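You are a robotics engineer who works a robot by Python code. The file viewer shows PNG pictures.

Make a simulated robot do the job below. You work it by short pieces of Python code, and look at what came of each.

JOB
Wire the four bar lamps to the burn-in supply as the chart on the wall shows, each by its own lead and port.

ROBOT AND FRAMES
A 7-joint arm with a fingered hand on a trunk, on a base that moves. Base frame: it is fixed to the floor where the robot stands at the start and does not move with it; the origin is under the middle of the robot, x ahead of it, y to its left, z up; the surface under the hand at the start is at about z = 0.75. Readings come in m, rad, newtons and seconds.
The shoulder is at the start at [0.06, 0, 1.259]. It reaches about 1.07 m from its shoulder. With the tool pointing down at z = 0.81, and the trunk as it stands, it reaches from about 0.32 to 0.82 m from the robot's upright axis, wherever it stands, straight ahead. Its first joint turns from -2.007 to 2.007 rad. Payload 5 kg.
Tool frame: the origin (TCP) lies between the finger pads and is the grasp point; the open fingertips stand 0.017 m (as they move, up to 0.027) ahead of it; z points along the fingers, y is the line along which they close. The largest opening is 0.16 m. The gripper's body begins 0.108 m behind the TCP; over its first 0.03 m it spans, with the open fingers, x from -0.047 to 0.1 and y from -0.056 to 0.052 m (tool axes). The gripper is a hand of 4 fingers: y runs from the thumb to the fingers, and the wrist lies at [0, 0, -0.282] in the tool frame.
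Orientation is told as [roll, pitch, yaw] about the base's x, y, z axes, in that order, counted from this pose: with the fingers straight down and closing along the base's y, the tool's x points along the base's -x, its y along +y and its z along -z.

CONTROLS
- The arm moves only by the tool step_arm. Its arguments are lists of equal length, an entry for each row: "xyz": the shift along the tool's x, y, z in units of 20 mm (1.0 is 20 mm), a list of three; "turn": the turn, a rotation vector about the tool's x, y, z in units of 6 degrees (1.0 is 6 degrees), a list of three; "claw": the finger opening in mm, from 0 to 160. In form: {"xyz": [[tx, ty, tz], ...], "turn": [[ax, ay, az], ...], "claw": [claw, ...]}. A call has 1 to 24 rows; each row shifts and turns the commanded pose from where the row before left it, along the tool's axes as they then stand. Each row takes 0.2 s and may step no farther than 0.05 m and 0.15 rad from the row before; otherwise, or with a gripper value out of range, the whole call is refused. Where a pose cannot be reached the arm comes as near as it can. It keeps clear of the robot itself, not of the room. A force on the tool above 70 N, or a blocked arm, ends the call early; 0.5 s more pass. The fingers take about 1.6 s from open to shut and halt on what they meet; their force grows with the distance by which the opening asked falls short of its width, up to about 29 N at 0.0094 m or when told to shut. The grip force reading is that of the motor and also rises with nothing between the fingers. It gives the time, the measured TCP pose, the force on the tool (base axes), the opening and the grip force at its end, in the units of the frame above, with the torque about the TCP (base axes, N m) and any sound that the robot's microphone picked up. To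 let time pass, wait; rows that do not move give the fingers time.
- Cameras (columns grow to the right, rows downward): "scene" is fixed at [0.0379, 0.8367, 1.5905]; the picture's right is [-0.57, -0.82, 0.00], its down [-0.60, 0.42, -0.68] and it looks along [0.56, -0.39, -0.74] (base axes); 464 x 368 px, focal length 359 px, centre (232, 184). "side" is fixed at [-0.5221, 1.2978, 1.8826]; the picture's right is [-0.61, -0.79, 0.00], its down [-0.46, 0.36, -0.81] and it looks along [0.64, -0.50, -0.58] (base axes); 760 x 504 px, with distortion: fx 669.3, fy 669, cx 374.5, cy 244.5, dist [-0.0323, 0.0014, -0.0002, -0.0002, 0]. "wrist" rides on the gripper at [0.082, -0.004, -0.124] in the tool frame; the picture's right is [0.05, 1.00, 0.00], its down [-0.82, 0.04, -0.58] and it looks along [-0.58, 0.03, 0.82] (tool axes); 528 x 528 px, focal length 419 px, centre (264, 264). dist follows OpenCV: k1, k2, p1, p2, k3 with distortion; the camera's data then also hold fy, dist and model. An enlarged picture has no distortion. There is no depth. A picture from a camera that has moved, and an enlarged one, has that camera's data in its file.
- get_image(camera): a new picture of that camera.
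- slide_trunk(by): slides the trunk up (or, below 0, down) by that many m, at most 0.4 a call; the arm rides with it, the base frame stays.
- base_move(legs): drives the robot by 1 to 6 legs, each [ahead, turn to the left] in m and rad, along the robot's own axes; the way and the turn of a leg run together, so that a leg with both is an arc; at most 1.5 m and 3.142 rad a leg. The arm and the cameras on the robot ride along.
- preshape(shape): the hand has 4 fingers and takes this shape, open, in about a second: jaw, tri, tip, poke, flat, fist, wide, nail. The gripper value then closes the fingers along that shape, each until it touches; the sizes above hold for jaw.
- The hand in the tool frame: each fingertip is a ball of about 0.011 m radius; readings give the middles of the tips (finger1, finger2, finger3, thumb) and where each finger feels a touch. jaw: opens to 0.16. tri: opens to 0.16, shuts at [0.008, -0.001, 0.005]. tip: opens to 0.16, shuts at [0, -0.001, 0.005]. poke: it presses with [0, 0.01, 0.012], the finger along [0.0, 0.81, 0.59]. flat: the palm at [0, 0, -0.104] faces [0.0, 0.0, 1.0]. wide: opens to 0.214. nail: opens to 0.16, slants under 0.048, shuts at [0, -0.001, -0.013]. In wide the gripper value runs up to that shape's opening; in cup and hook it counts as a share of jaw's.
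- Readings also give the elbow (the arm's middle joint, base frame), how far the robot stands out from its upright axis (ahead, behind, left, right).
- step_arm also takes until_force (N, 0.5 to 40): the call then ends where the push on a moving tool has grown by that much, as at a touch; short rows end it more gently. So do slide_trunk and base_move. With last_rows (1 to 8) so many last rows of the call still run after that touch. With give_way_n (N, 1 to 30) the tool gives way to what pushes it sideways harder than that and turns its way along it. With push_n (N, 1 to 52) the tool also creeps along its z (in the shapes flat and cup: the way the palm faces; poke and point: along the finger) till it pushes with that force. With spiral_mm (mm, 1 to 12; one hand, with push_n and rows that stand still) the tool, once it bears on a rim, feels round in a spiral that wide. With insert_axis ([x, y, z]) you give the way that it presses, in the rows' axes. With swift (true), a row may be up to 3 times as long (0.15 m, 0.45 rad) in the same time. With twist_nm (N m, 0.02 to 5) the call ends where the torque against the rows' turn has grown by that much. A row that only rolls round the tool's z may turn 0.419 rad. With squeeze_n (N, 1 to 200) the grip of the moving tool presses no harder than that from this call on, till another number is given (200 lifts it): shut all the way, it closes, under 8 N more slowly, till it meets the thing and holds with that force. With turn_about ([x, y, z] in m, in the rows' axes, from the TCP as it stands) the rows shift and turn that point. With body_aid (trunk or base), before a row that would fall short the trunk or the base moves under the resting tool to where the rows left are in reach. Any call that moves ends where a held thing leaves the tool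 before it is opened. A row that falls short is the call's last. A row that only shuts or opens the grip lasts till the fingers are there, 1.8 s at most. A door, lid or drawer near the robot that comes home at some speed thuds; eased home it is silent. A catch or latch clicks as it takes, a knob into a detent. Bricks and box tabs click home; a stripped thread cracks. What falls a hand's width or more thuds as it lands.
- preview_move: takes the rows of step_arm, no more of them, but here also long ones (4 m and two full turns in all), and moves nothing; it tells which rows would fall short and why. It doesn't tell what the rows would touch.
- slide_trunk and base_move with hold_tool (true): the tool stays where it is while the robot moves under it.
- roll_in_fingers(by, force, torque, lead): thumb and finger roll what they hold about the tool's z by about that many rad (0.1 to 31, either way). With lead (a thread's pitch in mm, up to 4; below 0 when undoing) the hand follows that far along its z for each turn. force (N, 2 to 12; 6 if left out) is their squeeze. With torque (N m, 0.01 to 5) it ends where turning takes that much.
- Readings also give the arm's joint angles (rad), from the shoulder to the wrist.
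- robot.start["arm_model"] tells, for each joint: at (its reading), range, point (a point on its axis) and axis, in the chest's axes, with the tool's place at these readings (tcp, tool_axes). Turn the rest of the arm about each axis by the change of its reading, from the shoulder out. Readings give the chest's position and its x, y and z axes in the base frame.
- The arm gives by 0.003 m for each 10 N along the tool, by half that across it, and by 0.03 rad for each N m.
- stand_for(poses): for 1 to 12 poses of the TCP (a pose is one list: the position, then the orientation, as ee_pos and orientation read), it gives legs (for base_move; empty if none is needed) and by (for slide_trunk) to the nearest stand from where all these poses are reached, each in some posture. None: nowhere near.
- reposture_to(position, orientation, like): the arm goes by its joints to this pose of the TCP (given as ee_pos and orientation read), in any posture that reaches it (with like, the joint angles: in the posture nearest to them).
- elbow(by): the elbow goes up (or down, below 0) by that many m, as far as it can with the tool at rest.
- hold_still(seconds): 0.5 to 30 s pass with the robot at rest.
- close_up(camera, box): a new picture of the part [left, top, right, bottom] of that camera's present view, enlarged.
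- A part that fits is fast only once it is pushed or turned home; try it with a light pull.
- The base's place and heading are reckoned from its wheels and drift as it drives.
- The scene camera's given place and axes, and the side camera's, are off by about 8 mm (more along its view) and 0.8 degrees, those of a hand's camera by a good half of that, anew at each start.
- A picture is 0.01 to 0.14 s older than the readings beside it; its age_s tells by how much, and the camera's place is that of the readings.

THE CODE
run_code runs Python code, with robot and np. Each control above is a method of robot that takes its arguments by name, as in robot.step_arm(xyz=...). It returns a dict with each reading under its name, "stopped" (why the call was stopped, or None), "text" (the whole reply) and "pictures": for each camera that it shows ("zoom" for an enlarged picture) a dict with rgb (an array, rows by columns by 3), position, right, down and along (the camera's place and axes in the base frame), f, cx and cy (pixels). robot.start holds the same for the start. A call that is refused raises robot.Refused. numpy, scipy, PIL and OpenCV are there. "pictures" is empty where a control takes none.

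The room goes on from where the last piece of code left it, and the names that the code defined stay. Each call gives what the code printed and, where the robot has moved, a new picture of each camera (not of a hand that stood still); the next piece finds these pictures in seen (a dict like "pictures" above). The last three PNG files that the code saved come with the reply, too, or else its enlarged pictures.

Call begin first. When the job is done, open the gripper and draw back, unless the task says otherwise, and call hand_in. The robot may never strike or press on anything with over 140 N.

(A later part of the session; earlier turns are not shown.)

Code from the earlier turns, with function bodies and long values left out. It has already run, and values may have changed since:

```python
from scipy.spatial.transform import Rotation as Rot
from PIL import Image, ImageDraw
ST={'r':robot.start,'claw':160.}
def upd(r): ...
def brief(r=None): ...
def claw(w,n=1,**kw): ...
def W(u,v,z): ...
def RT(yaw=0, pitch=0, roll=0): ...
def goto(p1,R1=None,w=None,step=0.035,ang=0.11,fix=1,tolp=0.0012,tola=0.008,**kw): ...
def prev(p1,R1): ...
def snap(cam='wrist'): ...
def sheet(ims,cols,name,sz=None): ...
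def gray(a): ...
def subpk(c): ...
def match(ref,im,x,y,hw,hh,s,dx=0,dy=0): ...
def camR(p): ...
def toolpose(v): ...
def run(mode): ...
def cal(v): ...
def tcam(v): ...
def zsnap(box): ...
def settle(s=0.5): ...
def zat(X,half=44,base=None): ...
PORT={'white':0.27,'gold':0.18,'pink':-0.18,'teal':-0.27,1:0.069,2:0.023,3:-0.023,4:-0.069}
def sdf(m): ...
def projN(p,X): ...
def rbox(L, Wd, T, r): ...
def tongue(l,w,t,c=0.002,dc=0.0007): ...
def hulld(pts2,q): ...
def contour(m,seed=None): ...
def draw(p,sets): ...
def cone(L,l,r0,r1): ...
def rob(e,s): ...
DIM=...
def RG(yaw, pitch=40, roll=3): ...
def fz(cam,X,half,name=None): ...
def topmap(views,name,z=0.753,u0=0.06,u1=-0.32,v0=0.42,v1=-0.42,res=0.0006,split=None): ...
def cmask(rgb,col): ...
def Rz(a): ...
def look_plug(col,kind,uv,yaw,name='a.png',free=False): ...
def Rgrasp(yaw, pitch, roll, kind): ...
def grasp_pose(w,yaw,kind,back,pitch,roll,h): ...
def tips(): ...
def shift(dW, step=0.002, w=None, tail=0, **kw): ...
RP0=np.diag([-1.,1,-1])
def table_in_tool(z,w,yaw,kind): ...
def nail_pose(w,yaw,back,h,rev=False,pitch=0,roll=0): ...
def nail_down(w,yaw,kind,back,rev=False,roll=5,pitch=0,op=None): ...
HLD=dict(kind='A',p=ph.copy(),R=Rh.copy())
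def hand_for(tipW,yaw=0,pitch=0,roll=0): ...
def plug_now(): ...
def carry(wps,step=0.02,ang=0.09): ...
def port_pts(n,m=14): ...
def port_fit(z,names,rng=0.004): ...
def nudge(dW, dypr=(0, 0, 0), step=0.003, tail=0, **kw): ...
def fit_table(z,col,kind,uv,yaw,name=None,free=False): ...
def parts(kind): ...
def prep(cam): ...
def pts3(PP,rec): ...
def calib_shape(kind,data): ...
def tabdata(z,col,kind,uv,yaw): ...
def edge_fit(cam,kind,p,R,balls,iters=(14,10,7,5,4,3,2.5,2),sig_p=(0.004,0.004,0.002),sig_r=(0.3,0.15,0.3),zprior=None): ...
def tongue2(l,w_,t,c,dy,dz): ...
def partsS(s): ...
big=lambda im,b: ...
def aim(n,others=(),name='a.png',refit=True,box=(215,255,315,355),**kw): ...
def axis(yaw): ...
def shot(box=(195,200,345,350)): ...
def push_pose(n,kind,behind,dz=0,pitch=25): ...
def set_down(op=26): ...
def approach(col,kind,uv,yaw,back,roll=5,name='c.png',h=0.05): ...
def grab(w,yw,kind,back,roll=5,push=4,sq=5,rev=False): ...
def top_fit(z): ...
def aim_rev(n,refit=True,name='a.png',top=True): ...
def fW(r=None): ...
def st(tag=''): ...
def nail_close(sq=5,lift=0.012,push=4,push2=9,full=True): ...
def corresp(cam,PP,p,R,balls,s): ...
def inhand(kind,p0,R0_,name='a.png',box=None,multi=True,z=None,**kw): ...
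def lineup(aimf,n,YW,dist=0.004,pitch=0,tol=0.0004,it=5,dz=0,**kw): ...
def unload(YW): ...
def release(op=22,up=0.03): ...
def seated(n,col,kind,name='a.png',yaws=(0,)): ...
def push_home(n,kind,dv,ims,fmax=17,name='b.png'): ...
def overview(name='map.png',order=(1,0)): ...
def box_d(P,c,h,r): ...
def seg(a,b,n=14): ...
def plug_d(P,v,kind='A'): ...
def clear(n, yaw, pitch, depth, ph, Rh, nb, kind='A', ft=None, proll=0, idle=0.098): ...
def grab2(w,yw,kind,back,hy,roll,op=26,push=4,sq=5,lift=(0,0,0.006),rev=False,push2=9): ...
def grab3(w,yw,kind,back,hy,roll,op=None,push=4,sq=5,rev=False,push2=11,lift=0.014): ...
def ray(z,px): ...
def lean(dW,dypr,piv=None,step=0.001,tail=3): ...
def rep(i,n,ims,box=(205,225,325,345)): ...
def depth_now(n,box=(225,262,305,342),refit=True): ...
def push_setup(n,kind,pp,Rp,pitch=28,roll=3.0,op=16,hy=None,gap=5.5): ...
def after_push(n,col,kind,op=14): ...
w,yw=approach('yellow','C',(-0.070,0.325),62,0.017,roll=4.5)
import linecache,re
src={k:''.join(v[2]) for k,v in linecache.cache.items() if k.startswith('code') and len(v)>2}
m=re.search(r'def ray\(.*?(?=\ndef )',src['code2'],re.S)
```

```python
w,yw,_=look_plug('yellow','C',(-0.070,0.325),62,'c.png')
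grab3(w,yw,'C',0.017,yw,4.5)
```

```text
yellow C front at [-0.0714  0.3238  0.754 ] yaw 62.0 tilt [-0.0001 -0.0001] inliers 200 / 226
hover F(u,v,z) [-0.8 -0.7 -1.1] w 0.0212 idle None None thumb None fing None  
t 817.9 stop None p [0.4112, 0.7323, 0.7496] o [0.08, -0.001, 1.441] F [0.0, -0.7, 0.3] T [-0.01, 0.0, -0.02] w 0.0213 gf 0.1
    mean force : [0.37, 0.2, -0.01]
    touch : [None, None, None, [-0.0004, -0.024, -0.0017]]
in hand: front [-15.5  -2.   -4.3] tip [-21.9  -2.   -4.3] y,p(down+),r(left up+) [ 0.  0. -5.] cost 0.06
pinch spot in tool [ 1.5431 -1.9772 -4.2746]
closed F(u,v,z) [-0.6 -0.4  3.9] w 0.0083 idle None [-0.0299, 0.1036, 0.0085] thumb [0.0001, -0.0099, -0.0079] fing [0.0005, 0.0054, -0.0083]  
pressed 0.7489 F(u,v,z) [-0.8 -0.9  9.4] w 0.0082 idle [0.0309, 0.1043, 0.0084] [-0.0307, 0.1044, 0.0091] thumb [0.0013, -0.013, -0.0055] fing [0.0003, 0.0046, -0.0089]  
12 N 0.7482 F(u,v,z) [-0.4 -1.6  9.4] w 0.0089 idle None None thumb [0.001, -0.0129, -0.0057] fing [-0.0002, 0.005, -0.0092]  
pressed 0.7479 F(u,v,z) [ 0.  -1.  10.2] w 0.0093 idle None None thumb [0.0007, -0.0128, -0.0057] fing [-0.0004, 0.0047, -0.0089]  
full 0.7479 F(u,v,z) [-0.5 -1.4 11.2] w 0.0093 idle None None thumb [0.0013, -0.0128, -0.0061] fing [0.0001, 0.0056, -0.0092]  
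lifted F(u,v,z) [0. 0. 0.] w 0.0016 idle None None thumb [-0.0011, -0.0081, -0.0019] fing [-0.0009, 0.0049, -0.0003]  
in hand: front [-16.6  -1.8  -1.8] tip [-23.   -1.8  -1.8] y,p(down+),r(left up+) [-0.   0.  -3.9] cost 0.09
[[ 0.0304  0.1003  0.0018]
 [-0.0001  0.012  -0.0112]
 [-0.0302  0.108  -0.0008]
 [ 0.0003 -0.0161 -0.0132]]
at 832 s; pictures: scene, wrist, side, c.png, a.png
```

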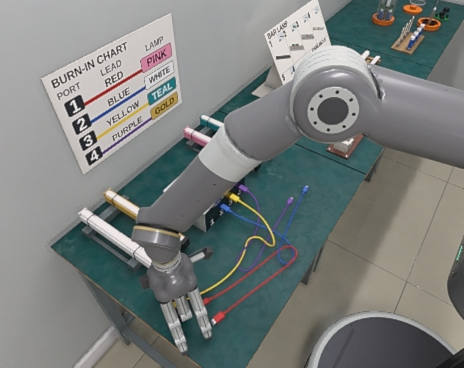

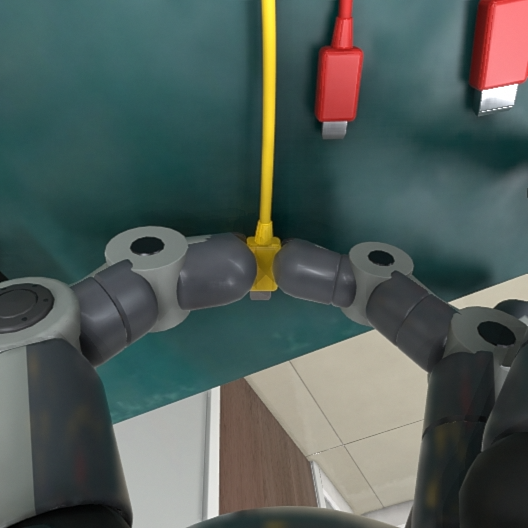

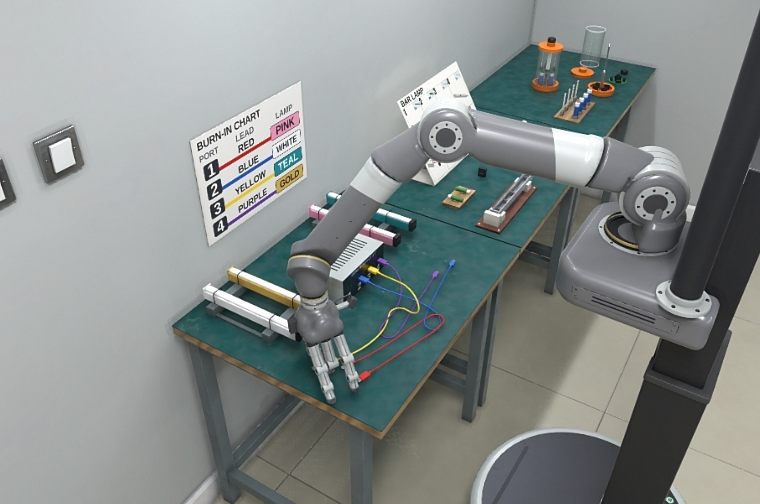

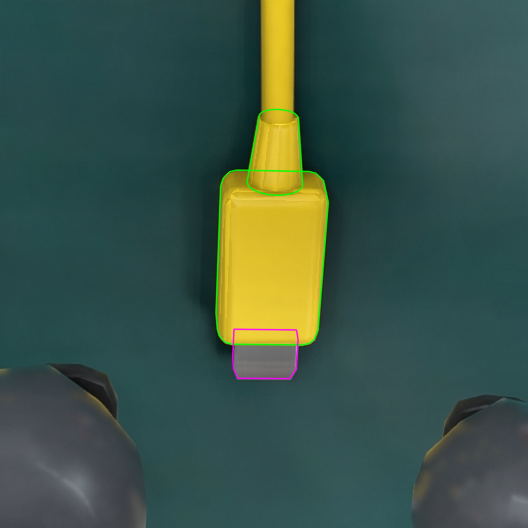

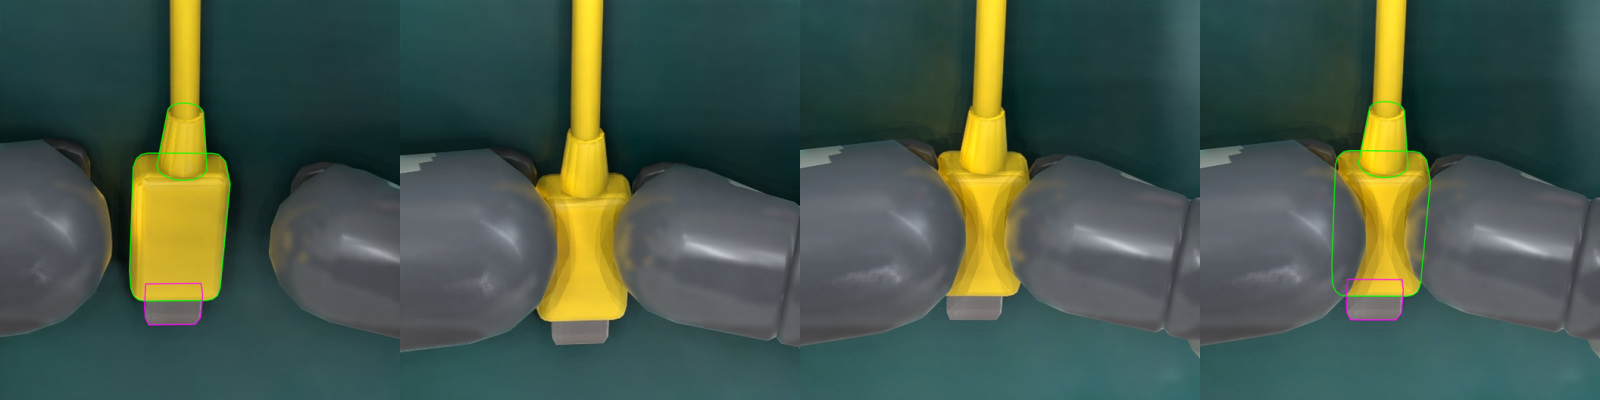

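```python
brief(); t,e=plug_now(); print(t,e)
ok=carry([((t[0]-0.005,t[1]-0.005,0.777),45),((t[0],t[1]+0.01,0.777),75),((t[0]-0.005,t[1]-0.01,0.777),40),((t[0],t[1],0.777),55)],step=0.012,ang=0.08)
settle(2); st('after')
HLD['p'],HLD['R']=inhand('C',HLD['p'],HLD['R'],name='b.png'); print(np.array(ST['r']['fingertips']))
```

```text
t 832.3 stop None p [0.4113, 0.7302, 0.7643] o [0.083, 0.001, 1.44] F [-0.4, 0.2, 0.3] T [-0.03, -0.02, 0.0] w 0.0016 gf 27.6
    mean force : [0.02, 0.04, 0.05]
    touch : [None, [-0.0009, 0.0049, -0.0003], None, [-0.0011, -0.0081, -0.0019]]
    joints allow a turn about the tool's z of : [6.283, -0.873]
[-0.0671  0.3278  0.7659] [62.0212  0.0852  0.8847]
(array([-0.072 ,  0.3224,  0.7764]), array([44.7173, -0.0867, -0.1466])) F [0.1, -0.4, -1.6] w 0.0017 29.4 [-0.421  1.203  0.147  1.356 -0.311  0.709 -1.983]
(array([-0.067 ,  0.3364,  0.778 ]), array([75.3134,  0.0851,  0.0253])) F [-0.1, -0.9, 0.1] w 0.0017 28.5 [-0.38   1.265  0.243  1.23  -0.508  0.852 -2.454]
(array([-0.0737,  0.3202,  0.7779]), array([39.9046,  0.0851,  0.0253])) F [-0.2, 1.2, 0.8] w 0.0017 28.8 [-0.429  1.196  0.133  1.372 -0.283  0.693 -1.909]
(array([-0.068 ,  0.3265,  0.7766]), array([55.1452, -0.2586, -0.0893])) F [1.0, 0.3, -0.8] w 0.0017 29.1 [-0.4    1.229  0.183  1.307 -0.384  0.754 -2.138]
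after F(u,v,z) [-0.2 -0.2 -0.2] w 0.0017 idle None None thumb [-0.0001, -0.0079, -0.0019] fing [-0.001, 0.0053, -0.001]  
in hand: front [-16.9  -1.7  -1.4] tip [-23.3  -1.7  -1.4] y,p(down+),r(left up+) [-0.  -0.3 -3. ] cost 0.10
[[ 0.03    0.0952  0.0041]
 [-0.0001  0.012  -0.0112]
 [-0.0302  0.1041  0.0015]
 [ 0.0003 -0.0161 -0.0132]]
at 840 s; pictures: scene, wrist, side, b.png
```

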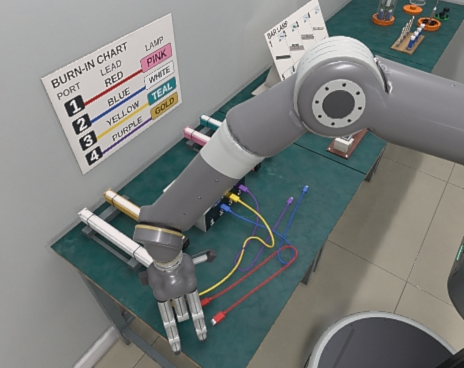

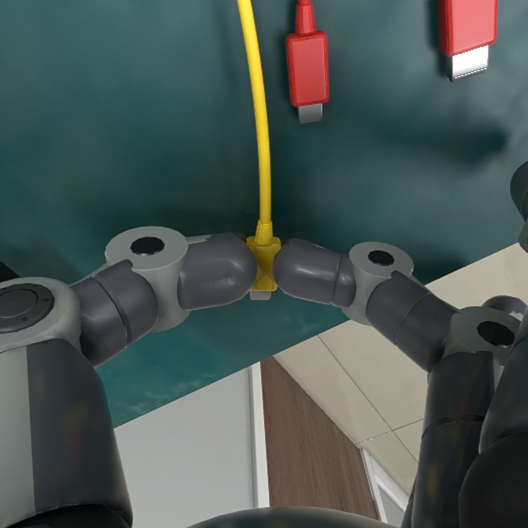

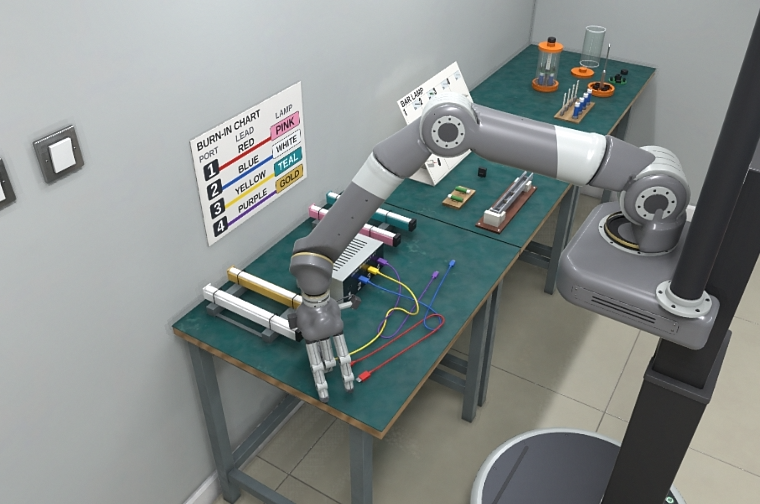

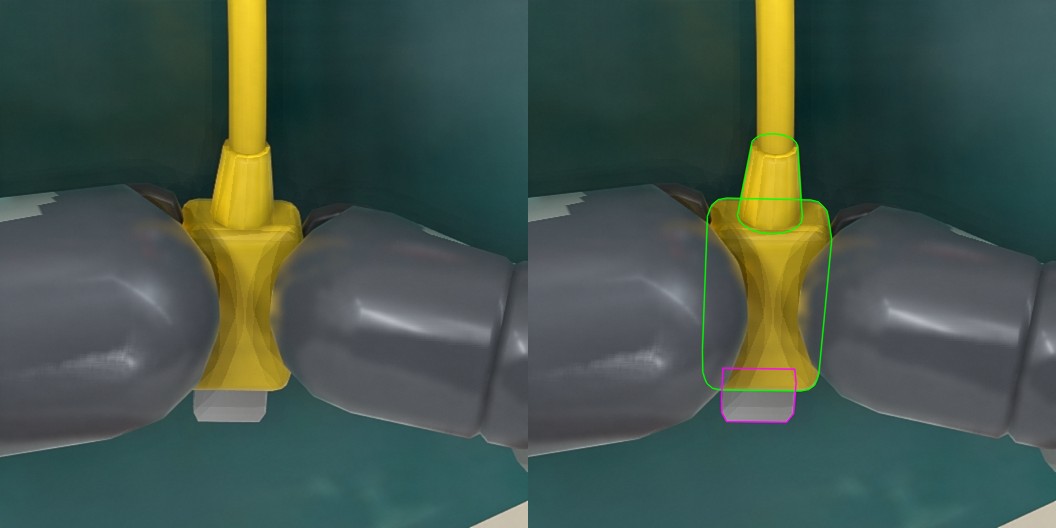

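```python
ok=carry([((-0.04,0.305,0.825),35),((-0.025,0.22,0.86),-10),((-0.035,0.12,0.878),-50),((-0.055,0.0,0.88),-75),((-0.07,-0.10,0.875),-80)],step=0.014,ang=0.07)
fz('side',W(-0.1,0.0,0.77),100,'b.png')
```

```text
(array([-0.0402,  0.3055,  0.8243]), array([34.8835,  0.1777,  0.2011])) F [-1.0, 0.5, -0.2] w 0.0017 29.2 [-0.407  1.138  0.12   1.326 -0.3    0.817 -1.894]
(array([-0.0227,  0.2221,  0.8585]), array([-9.6918, -0.1662,  0.0295])) F [-0.2, 0.4, 1.0] w 0.0017 29.2 [-0.412  1.014 -0.045  1.473 -0.049  0.74  -1.344]
(array([-0.0351,  0.1177,  0.8791]), array([-49.9708,   0.063 ,   0.0293])) F [-0.8, 0.5, 1.1] w 0.0017 28.6 [-0.408  0.925 -0.213  1.632  0.192  0.674 -0.922]
(array([-0.0547, -0.0013,  0.8812]), array([-75.0652,  -0.2809,  -0.1996])) F [-0.3, 0.1, -0.4] w 0.0017 29.2 [-0.293  0.89  -0.293  1.735  0.312  0.623 -0.747]
(array([-0.0725, -0.0979,  0.8765]), array([-79.9373,  -0.1088,   0.2013])) F [0.0, -0.1, -0.2] w 0.0017 29.2 [-0.108  0.878 -0.279  1.777  0.347  0.586 -0.855]
at 852 s; pictures: scene, wrist, side, b.png
```

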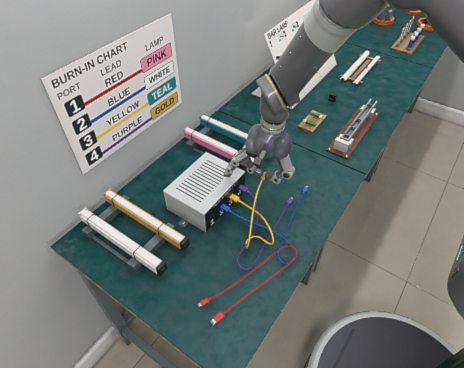

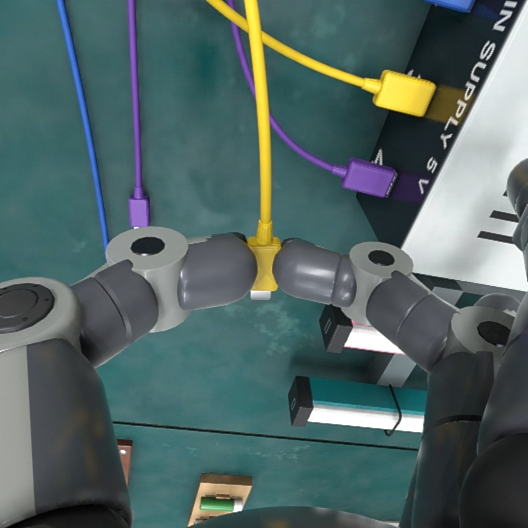

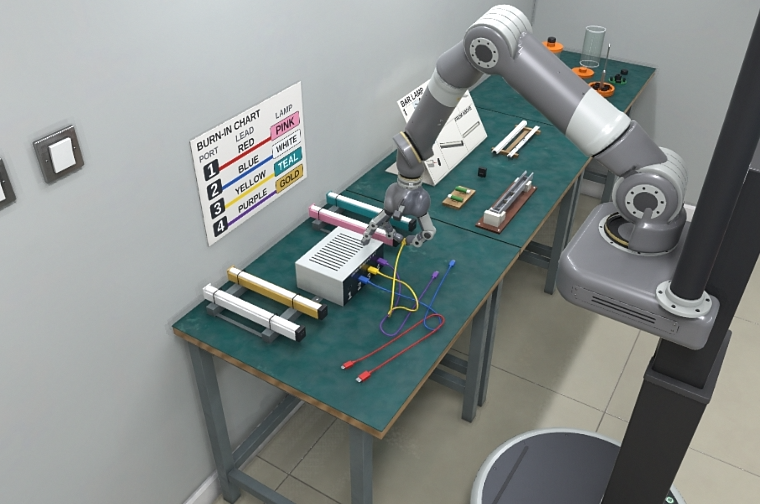

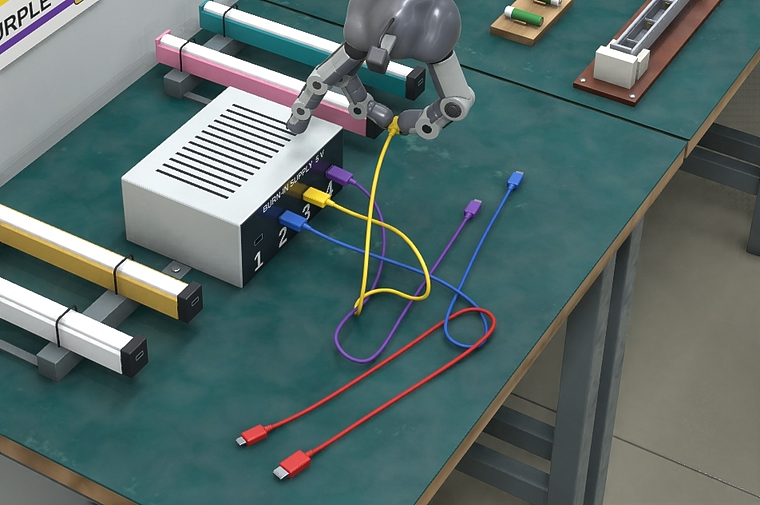

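```python
ok=carry([((-0.085,-0.17,0.865),-72),((-0.09,-0.22,0.85),-55),((-0.085,-0.25,0.825),-30),((-0.078,-0.262,0.79),-20)],step=0.012,ang=0.07)
settle(); st(); print(tips())
fz('side',W(-0.1,-0.05,0.77),100,'b.png')
HLD['p'],HLD['R']=inhand('C',HLD['p'],HLD['R'],name='a.png')
```

```text
(array([-0.0852, -0.1682,  0.863 ]), array([-72.2012,   0.3494,  -0.0282])) F [0.3, 0.7, -0.2] w 0.0017 29.4 [ 0.077  0.901 -0.225  1.758  0.309  0.581 -1.105]
(array([-0.0899, -0.2211,  0.8502]), array([-55.2987,   0.0629,  -0.0853])) F [-0.2, 0.4, -0.1] w 0.0017 28.8 [ 0.251  0.934 -0.138  1.71   0.183  0.579 -1.403]
(array([-0.0829, -0.2521,  0.8275]), array([-29.9155,  -0.281 ,  -0.3142])) F [-0.1, 0.3, -0.6] w 0.0017 29.1 [ 0.394  1.007 -0.031  1.618 -0.005  0.599 -1.77 ]
(array([-0.0792, -0.2613,  0.7893]), array([-20.1208,   0.235 ,   0.2584])) F [0.4, -0.1, -0.4] w 0.0017 29.3 [ 0.443  1.107  0.002  1.531 -0.047  0.606 -1.939]
 F(u,v,z) [ 0.5  0.4 -0.1] w 0.0017 idle None None thumb [-0.0019, -0.0086, -0.0013] fing [-0.0008, 0.0042, -0.0005]  
[[-0.0964 -0.1553  0.7881]
 [-0.0959 -0.2434  0.7997]
 [-0.0375 -0.1687  0.7904]
 [-0.106  -0.2697  0.8001]]
in hand: front [-17.1  -1.6  -1.2] tip [-23.5  -1.6  -1.2] y,p(down+),r(left up+) [-0.  -0.6 -3.3] cost 0.07
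at 859 s; pictures: scene, wrist, side, b.png, a.png
```

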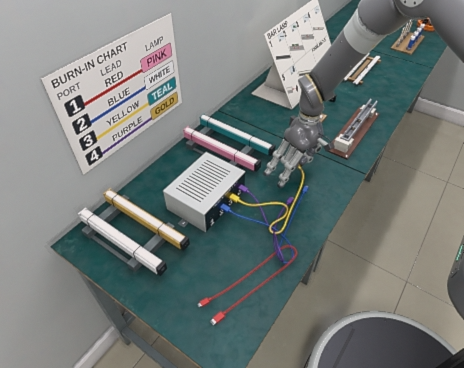

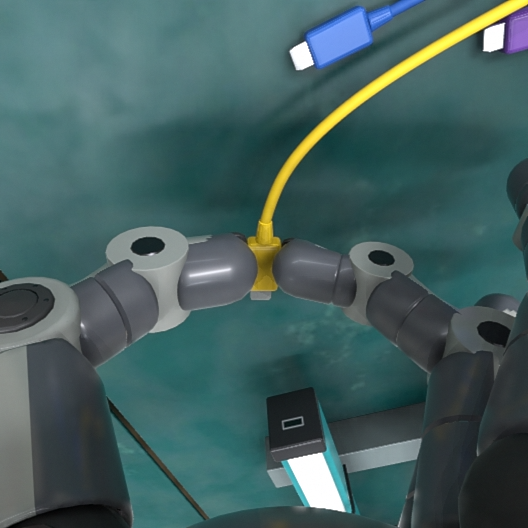

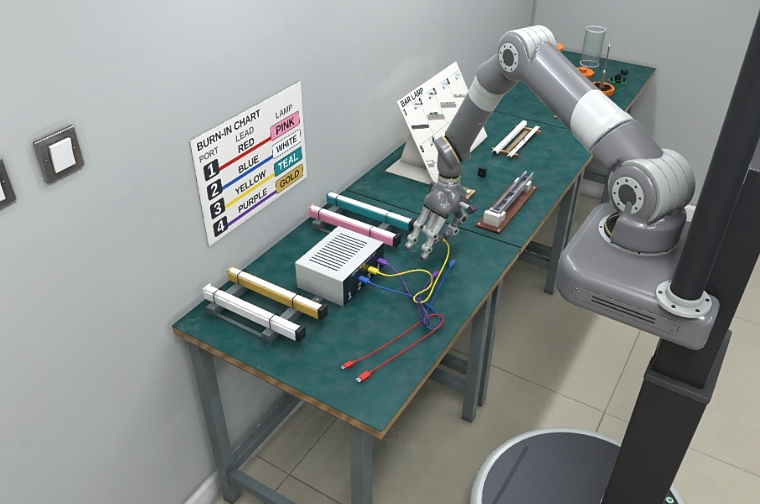

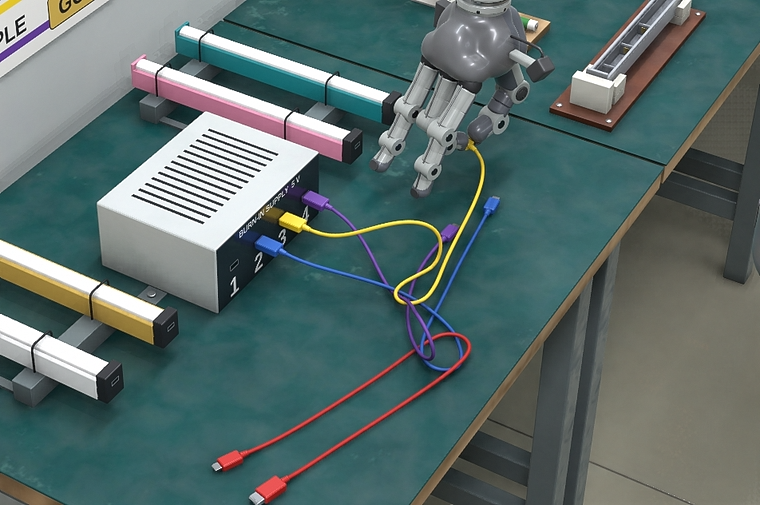

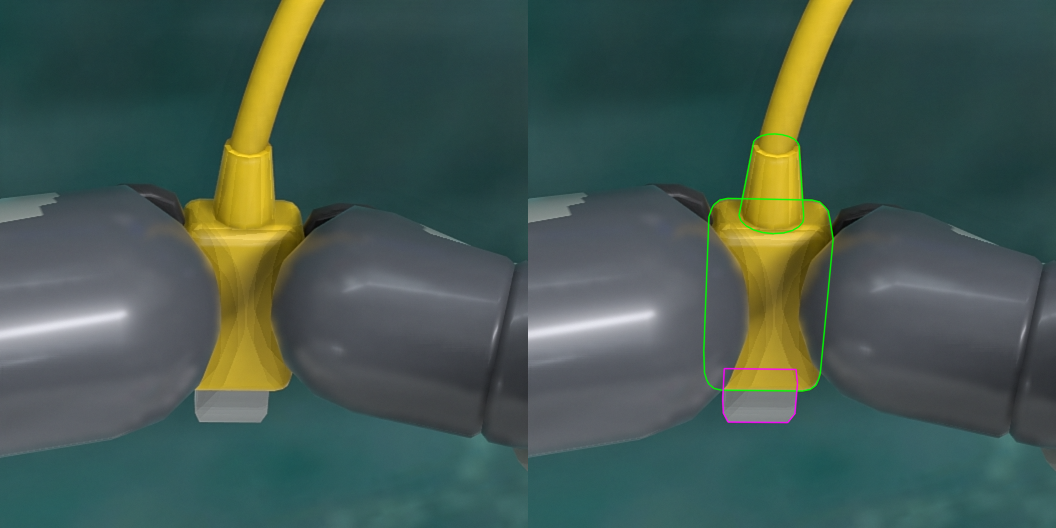

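```python
fz('side',W(-0.15,-0.04,0.76),48,'b.png'); fz('scene',W(-0.15,-0.04,0.76),50,'c.png')
```

```text
at 859 s; pictures: b.png, c.png
```

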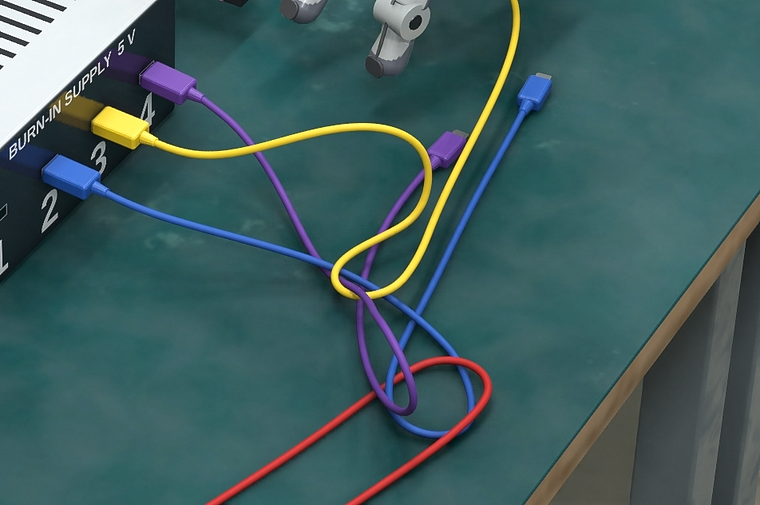

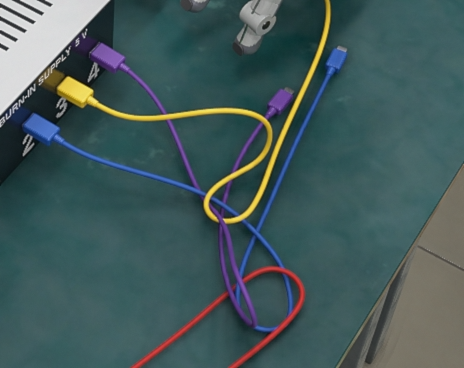

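```python
def put(tipuv,yaw,op=None,hi=0.775):
    ok=carry([((tipuv[0],tipuv[1],hi),yaw),((tipuv[0],tipuv[1],0.761),yaw)],step=0.008,ang=0.06); assert ok
    r=shift([0,0,-0.0045],0.0015,tail=1)
    r=shift([0,0,-0.005],0.00075,until_force=2.5); st('set'); zz=plug_now()[0][2]; print('plug z',zz)
    if zz<0.758:
        settle(1); r=claw(op or DIM[HLD['kind']]['W']*1000+8,4); r=shift([0,0,0.01],0.003); r=shift([0,0,0.03],0.008)
ok=carry([((-0.14,-0.29,0.80),-45),((-0.195,-0.305,0.79),-65)],step=0.012,ang=0.07)
put((-0.195,-0.305),-65)
w,yw,_=look_plug('yellow','C',(-0.198,-0.299),-70,'c.png')
```

```text
(array([-0.1398, -0.2871,  0.7992]), array([-44.6757,  -0.0166,   0.0324])) F [0.1, 0.0, 0.1] w 0.0017 29.1 [ 0.483  1.019 -0.045  1.717  0.131  0.476 -1.679]
(array([-0.1965, -0.3048,  0.7916]), array([-64.9035,  -0.1309,   0.2617])) F [0.2, -0.2, -0.6] w 0.0017 29.0 [ 0.536  0.991 -0.065  1.843  0.295  0.351 -1.491]
(array([-0.1936, -0.3037,  0.7748]), array([-64.8403,  -0.017 ,  -0.3114])) F [0.4, 0.2, -0.9] w 0.0017 29.3 [ 0.522  1.035 -0.07   1.813  0.295  0.34  -1.475]
(array([-0.1953, -0.3056,  0.7602]), array([-65.3034,  -0.0737,   0.1471])) F [0.0, -0.4, -0.5] w 0.0017 29.2 [ 0.548  1.07  -0.051  1.796  0.304  0.316 -1.478]
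set F(u,v,z) [-1.6 -0.   0.6] w 0.0017 idle [0.0303, 0.0941, 0.0132] None thumb [-0.0008, -0.0077, -0.0014] fing [-0.0013, 0.0049, -0.0012] stop 
plug z 0.7567122943821794
yellow C front at [-0.212  -0.2875  0.754 ] yaw -95.6 tilt [ 0. -0.] inliers 203 / 209
at 874 s; pictures: scene, wrist, side, c.png
```

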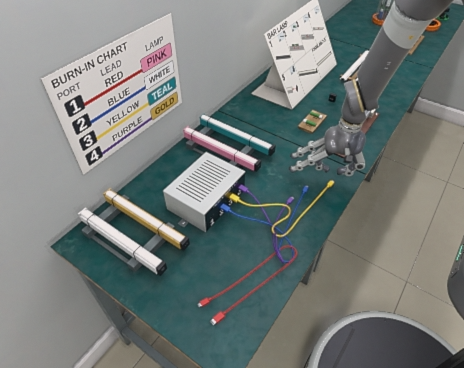

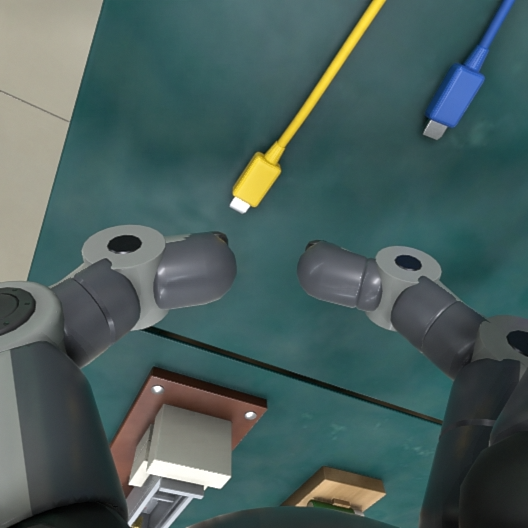

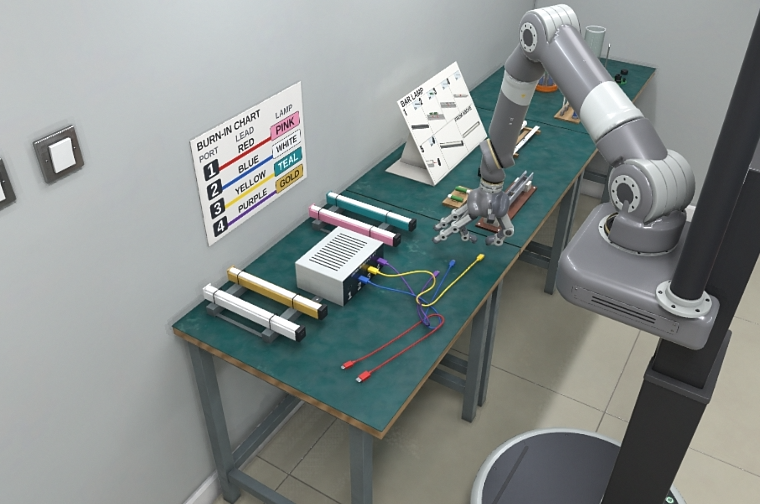

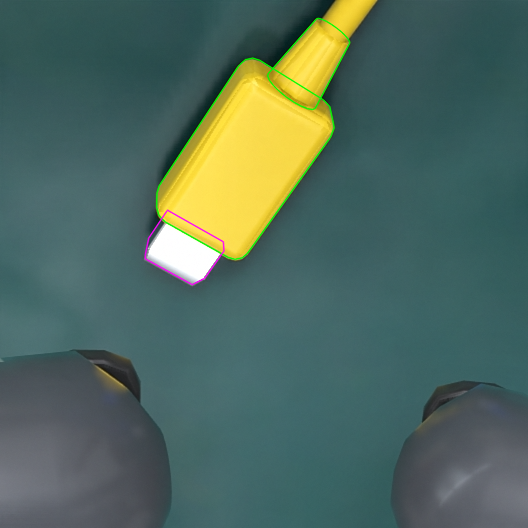

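```python
r=shift([0,0,0.08],0.02)
vs=overview(order=(1,0))
r=goto(W(-0.20,-0.02,0.98),RT(0,-20),w=160,fix=0,step=0.045); settle(); v=cal(snap()); z=zat(W(-0.16,-0.02,0.76),150,v); Image.fromarray(z['rgb']).save('b.png')
```

```text
at 882 s; pictures: scene, wrist, side, map.png, b.png
```

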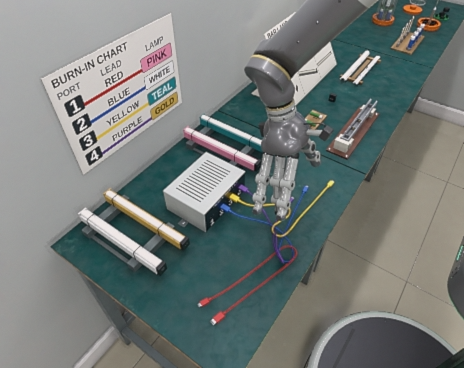

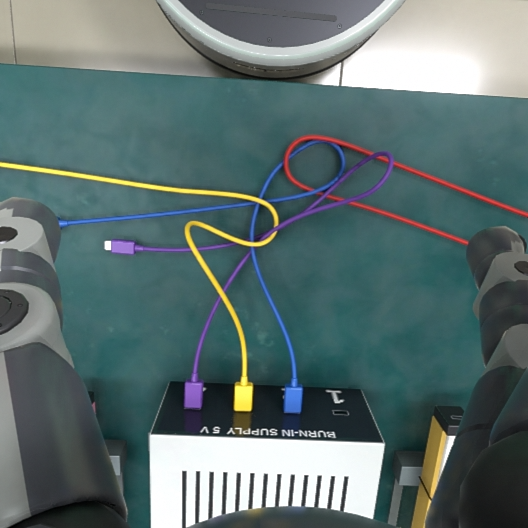

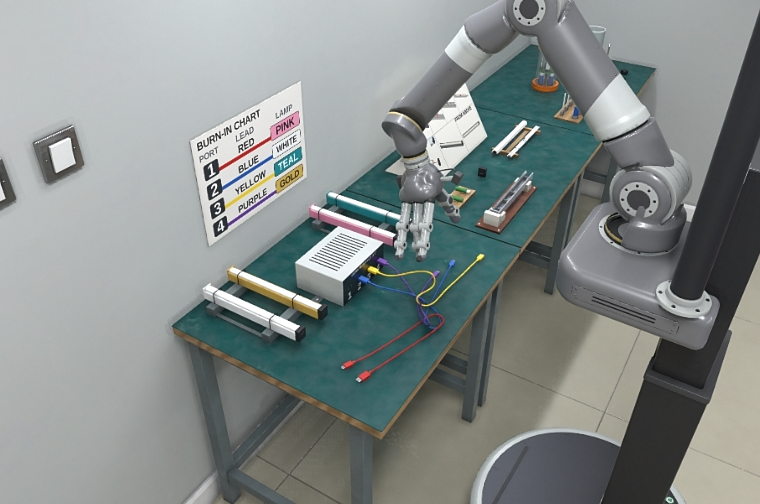

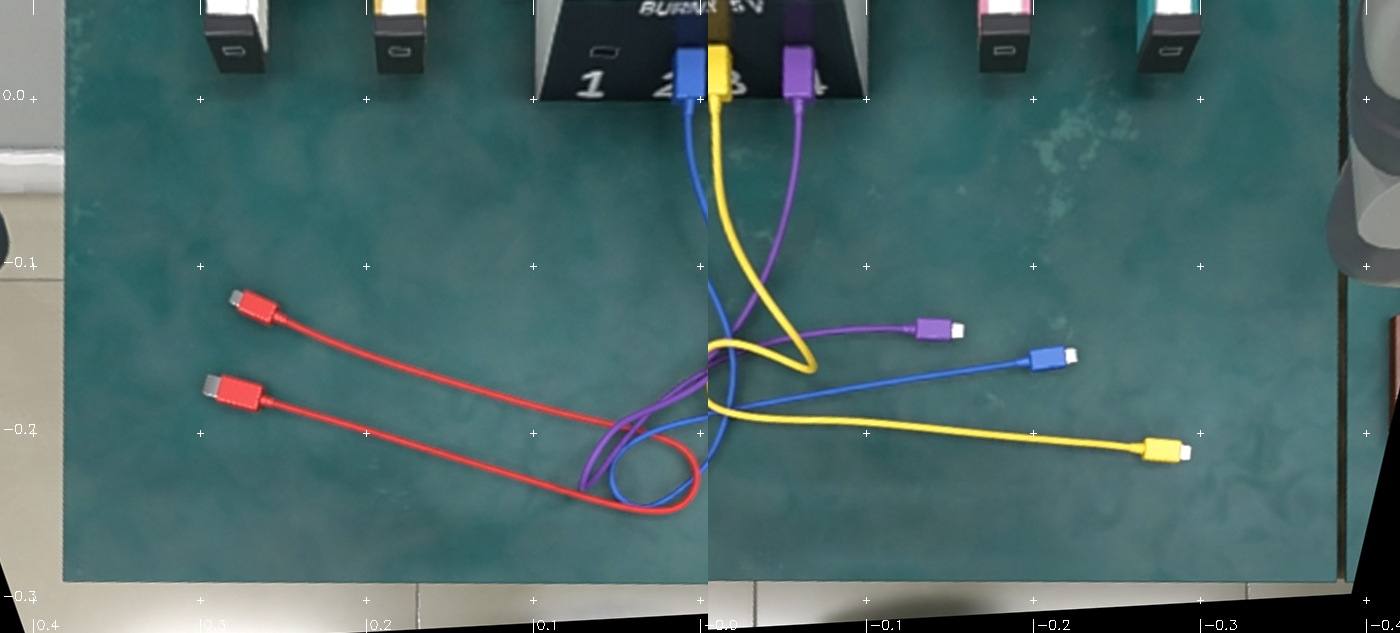

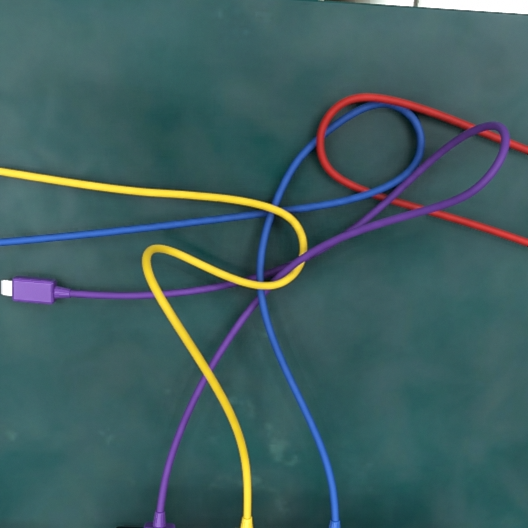

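```python
r=goto(W(-0.15,-0.13,0.90),RT(-90,0),w=19,fix=0,step=0.04)
p,R=nail_pose((-0.138,-0.151),-96,0.017,0.085,False,0,4.5); r=goto(p,R,w=19,fix=0)
w,yw,_=look_plug('purple','C',(-0.138,-0.151),-90,'c.png'); print(tips())
```

```text
purple C front at [-0.1396 -0.1514  0.754 ] yaw -92.6 tilt [-0. -0.] inliers 222 / 227
[[-0.0092 -0.1169  0.8621]
 [-0.1164 -0.1365  0.8496]
 [-0.0158 -0.1758  0.8624]
 [-0.1585 -0.1311  0.849 ]]
at 887 s; pictures: scene, wrist, side, c.png
```

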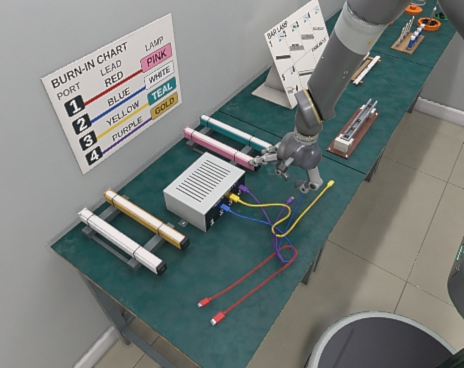

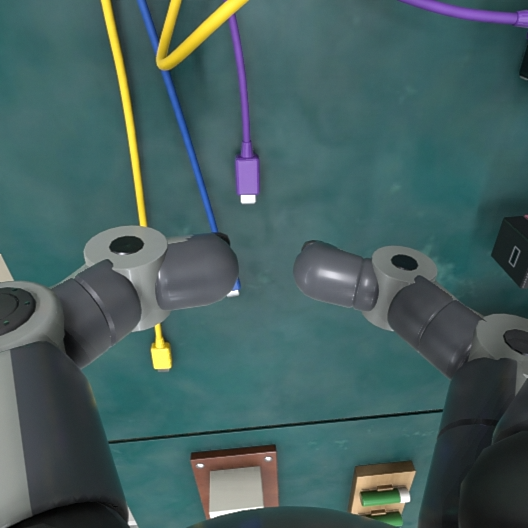

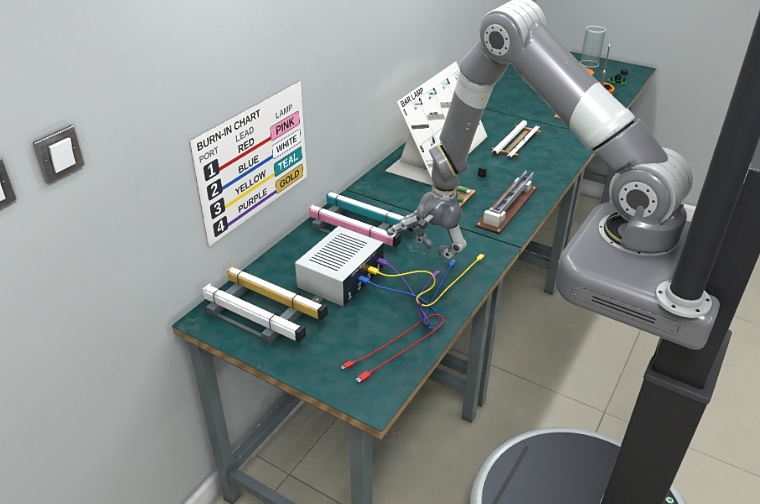

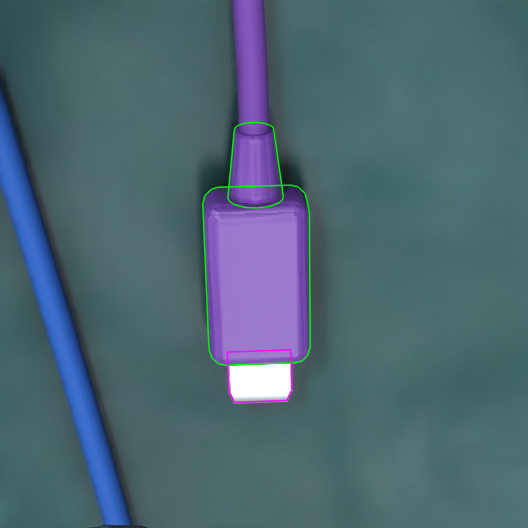

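```python
grab3(w,yw,'C',0.017,-96.5,4.5,op=19.5)
```

```text
hover F(u,v,z) [-0.6 -0.3  0.4] w 0.0183 idle None None thumb None fing None  
t 894.3 stop None p [0.5106, 0.2949, 0.7525] o [0.076, -0.01, -1.323] F [-1.7, -0.7, 2.9] T [-0.03, 0.1, 0.0] w 0.0182 gf 0.0
    mean force : [-1.13, 0.22, 2.73]
in hand: front [-17.5   1.1  -1.4] tip [-23.9   1.5  -1.4] y,p(down+),r(left up+) [ 3.7  0.1 -4. ] cost 0.15
pinch spot in tool [-0.5662  0.0056 -1.4395]
closed F(u,v,z) [-1.   0.3  4.5] w 0.0053 idle [0.0302, 0.1029, 0.0097] None thumb [-0.0002, -0.0102, -0.0066] fing [-0.002, 0.0025, -0.0065]  
pressed 0.7507 F(u,v,z) [-1.9  0.3  9. ] w 0.006 idle [0.0294, 0.1021, 0.0082] [-0.0304, 0.1033, 0.0104] thumb [0.0013, -0.0095, -0.0065] fing [-0.0018, 0.0036, -0.0043]  
12 N 0.7505 F(u,v,z) [-1.9  0.3  9.8] w 0.006 idle None None thumb [0.0009, -0.0102, -0.0071] fing [-0.002, 0.0027, -0.0048]  
pressed 0.7503 F(u,v,z) [-2.6  0.5  9.9] w 0.0061 idle None None thumb [0.0007, -0.01, -0.007] fing [-0.0013, 0.0029, -0.0056]  
full 0.7503 F(u,v,z) [-1.8  0.5 10.8] w 0.006 idle None None thumb [0.0008, -0.0096, -0.0072] fing [-0.0019, 0.0036, -0.0062]  
lifted F(u,v,z) [-0.1 -0.1 -0.1] w 0.0009 idle None None thumb [-0.0014, -0.0094, -0.0016] fing [-0.0007, 0.0034, -0.0011]  
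in hand: front [-15.3  -3.3  -3.8] tip [-21.2  -3.6  -1.3] y,p(down+),r(left up+) [-3.1 22.9 -5.5] cost 0.34
[[ 0.0301  0.0943  0.005 ]
 [ 0.0007  0.0106 -0.0105]
 [-0.0301  0.0956  0.0037]
 [-0.0002 -0.0169 -0.0122]]
at 909 s; pictures: scene, wrist, side, a.png
```

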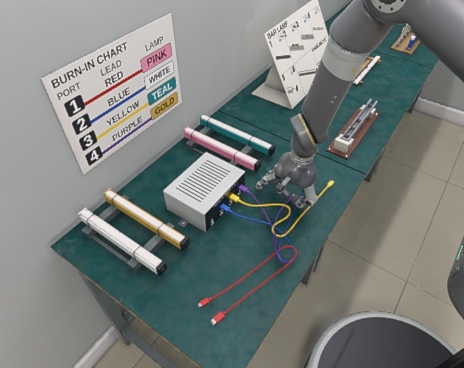

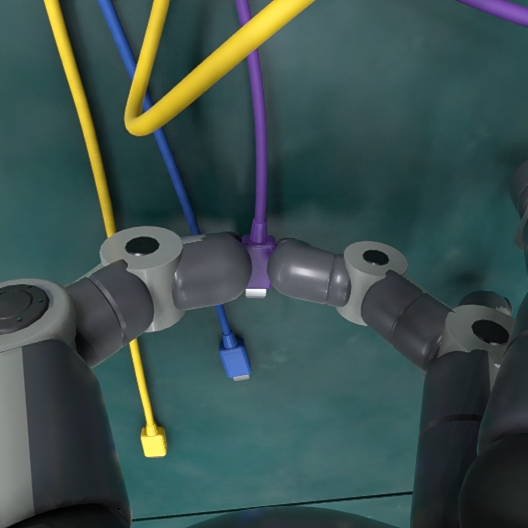

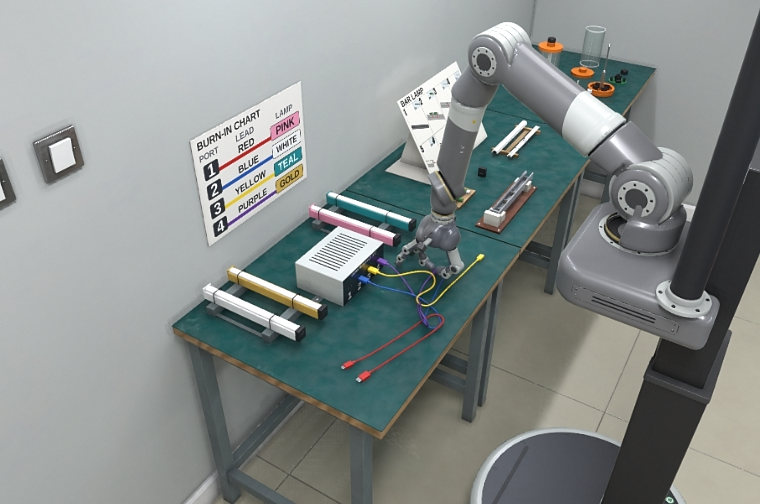

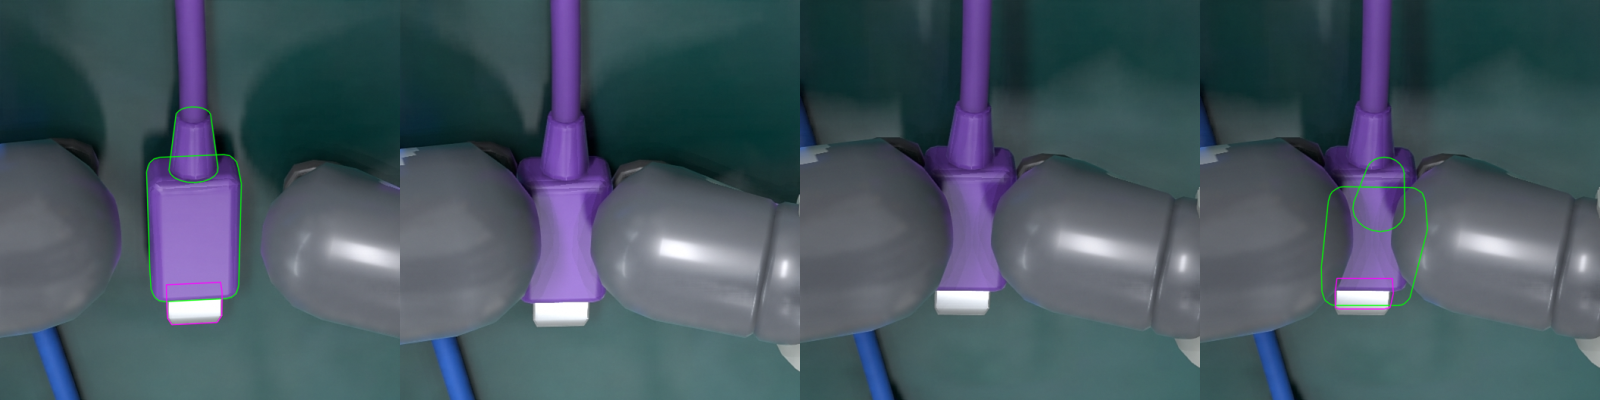

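```python
HLD['p'],HLD['R']=inhand('C',[-0.0172,-0.003,0.0],RP0@Rot.from_euler('x',-4,degrees=True).as_matrix(),name=None,multi=False); im0=ST['im']
t,e=plug_now(); print(t,e)
ok=carry([((-0.138,-0.185,0.777),-95),((-0.133,-0.20,0.777),-75),((-0.14,-0.20,0.777),-105),((-0.135,-0.19,0.777),-85)],step=0.010,ang=0.08)
settle(2); st('after')
HLD['p'],HLD['R']=inhand('C',HLD['p'],HLD['R'],name=None,multi=False); sheet([im0,ST['im']],2,'b.png'); print(np.array(ST['r']['fingertips']))
```

```text
in hand: front [-17.2  -3.6   0. ] tip [-23.6  -3.7  -0.1] y,p(down+),r(left up+) [-0.1 -0.7 -2.5] cost 0.11
[-0.1432 -0.1573  0.7671] [-96.4659  -1.2331   1.94  ]
(array([-0.139 , -0.1853,  0.7772]), array([-95.0111,   0.194 ,   0.1595])) F [-0.1, 0.1, 0.1] w 0.0009 29.1 [ 0.206  1.037 -0.112  1.799  0.349  0.339 -0.705]
(array([-0.1317, -0.201 ,  0.7761]), array([-75.0127,   0.1362,  -0.0122])) F [0.3, 0.0, -0.6] w 0.0009 29.1 [ 0.293  1.04  -0.047  1.778  0.173  0.354 -0.948]
(array([-0.1417, -0.1998,  0.7777]), array([-104.7507,    0.0793,    0.1026])) F [0.2, -0.9, -1.0] w 0.0007 28.9 [ 0.199  1.04  -0.145  1.787  0.396  0.351 -0.593]
(array([-0.1321, -0.1888,  0.7782]), array([-85.1504,   0.0209,  -0.2983])) F [0.0, -1.3, -0.3] w 0.0007 28.9 [ 0.234  1.037 -0.086  1.784  0.241  0.356 -0.794]
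after F(u,v,z) [ 0.  -0.1 -0.1] w 0.0007 idle None None thumb [-0.0013, -0.0104, -0.0018] fing [-0.0011, 0.0035, -0.0014]  
in hand: front [-17.3  -3.7   0.2] tip [-23.7  -3.7   0.1] y,p(down+),r(left up+) [-0.3 -0.8 -2.8] cost 0.10
[[ 0.0296  0.0942  0.0047]
 [ 0.0007  0.0106 -0.0105]
 [-0.0304  0.0944  0.0044]
 [-0.0002 -0.0169 -0.0122]]
at 917 s; pictures: scene, wrist, side, b.png
```

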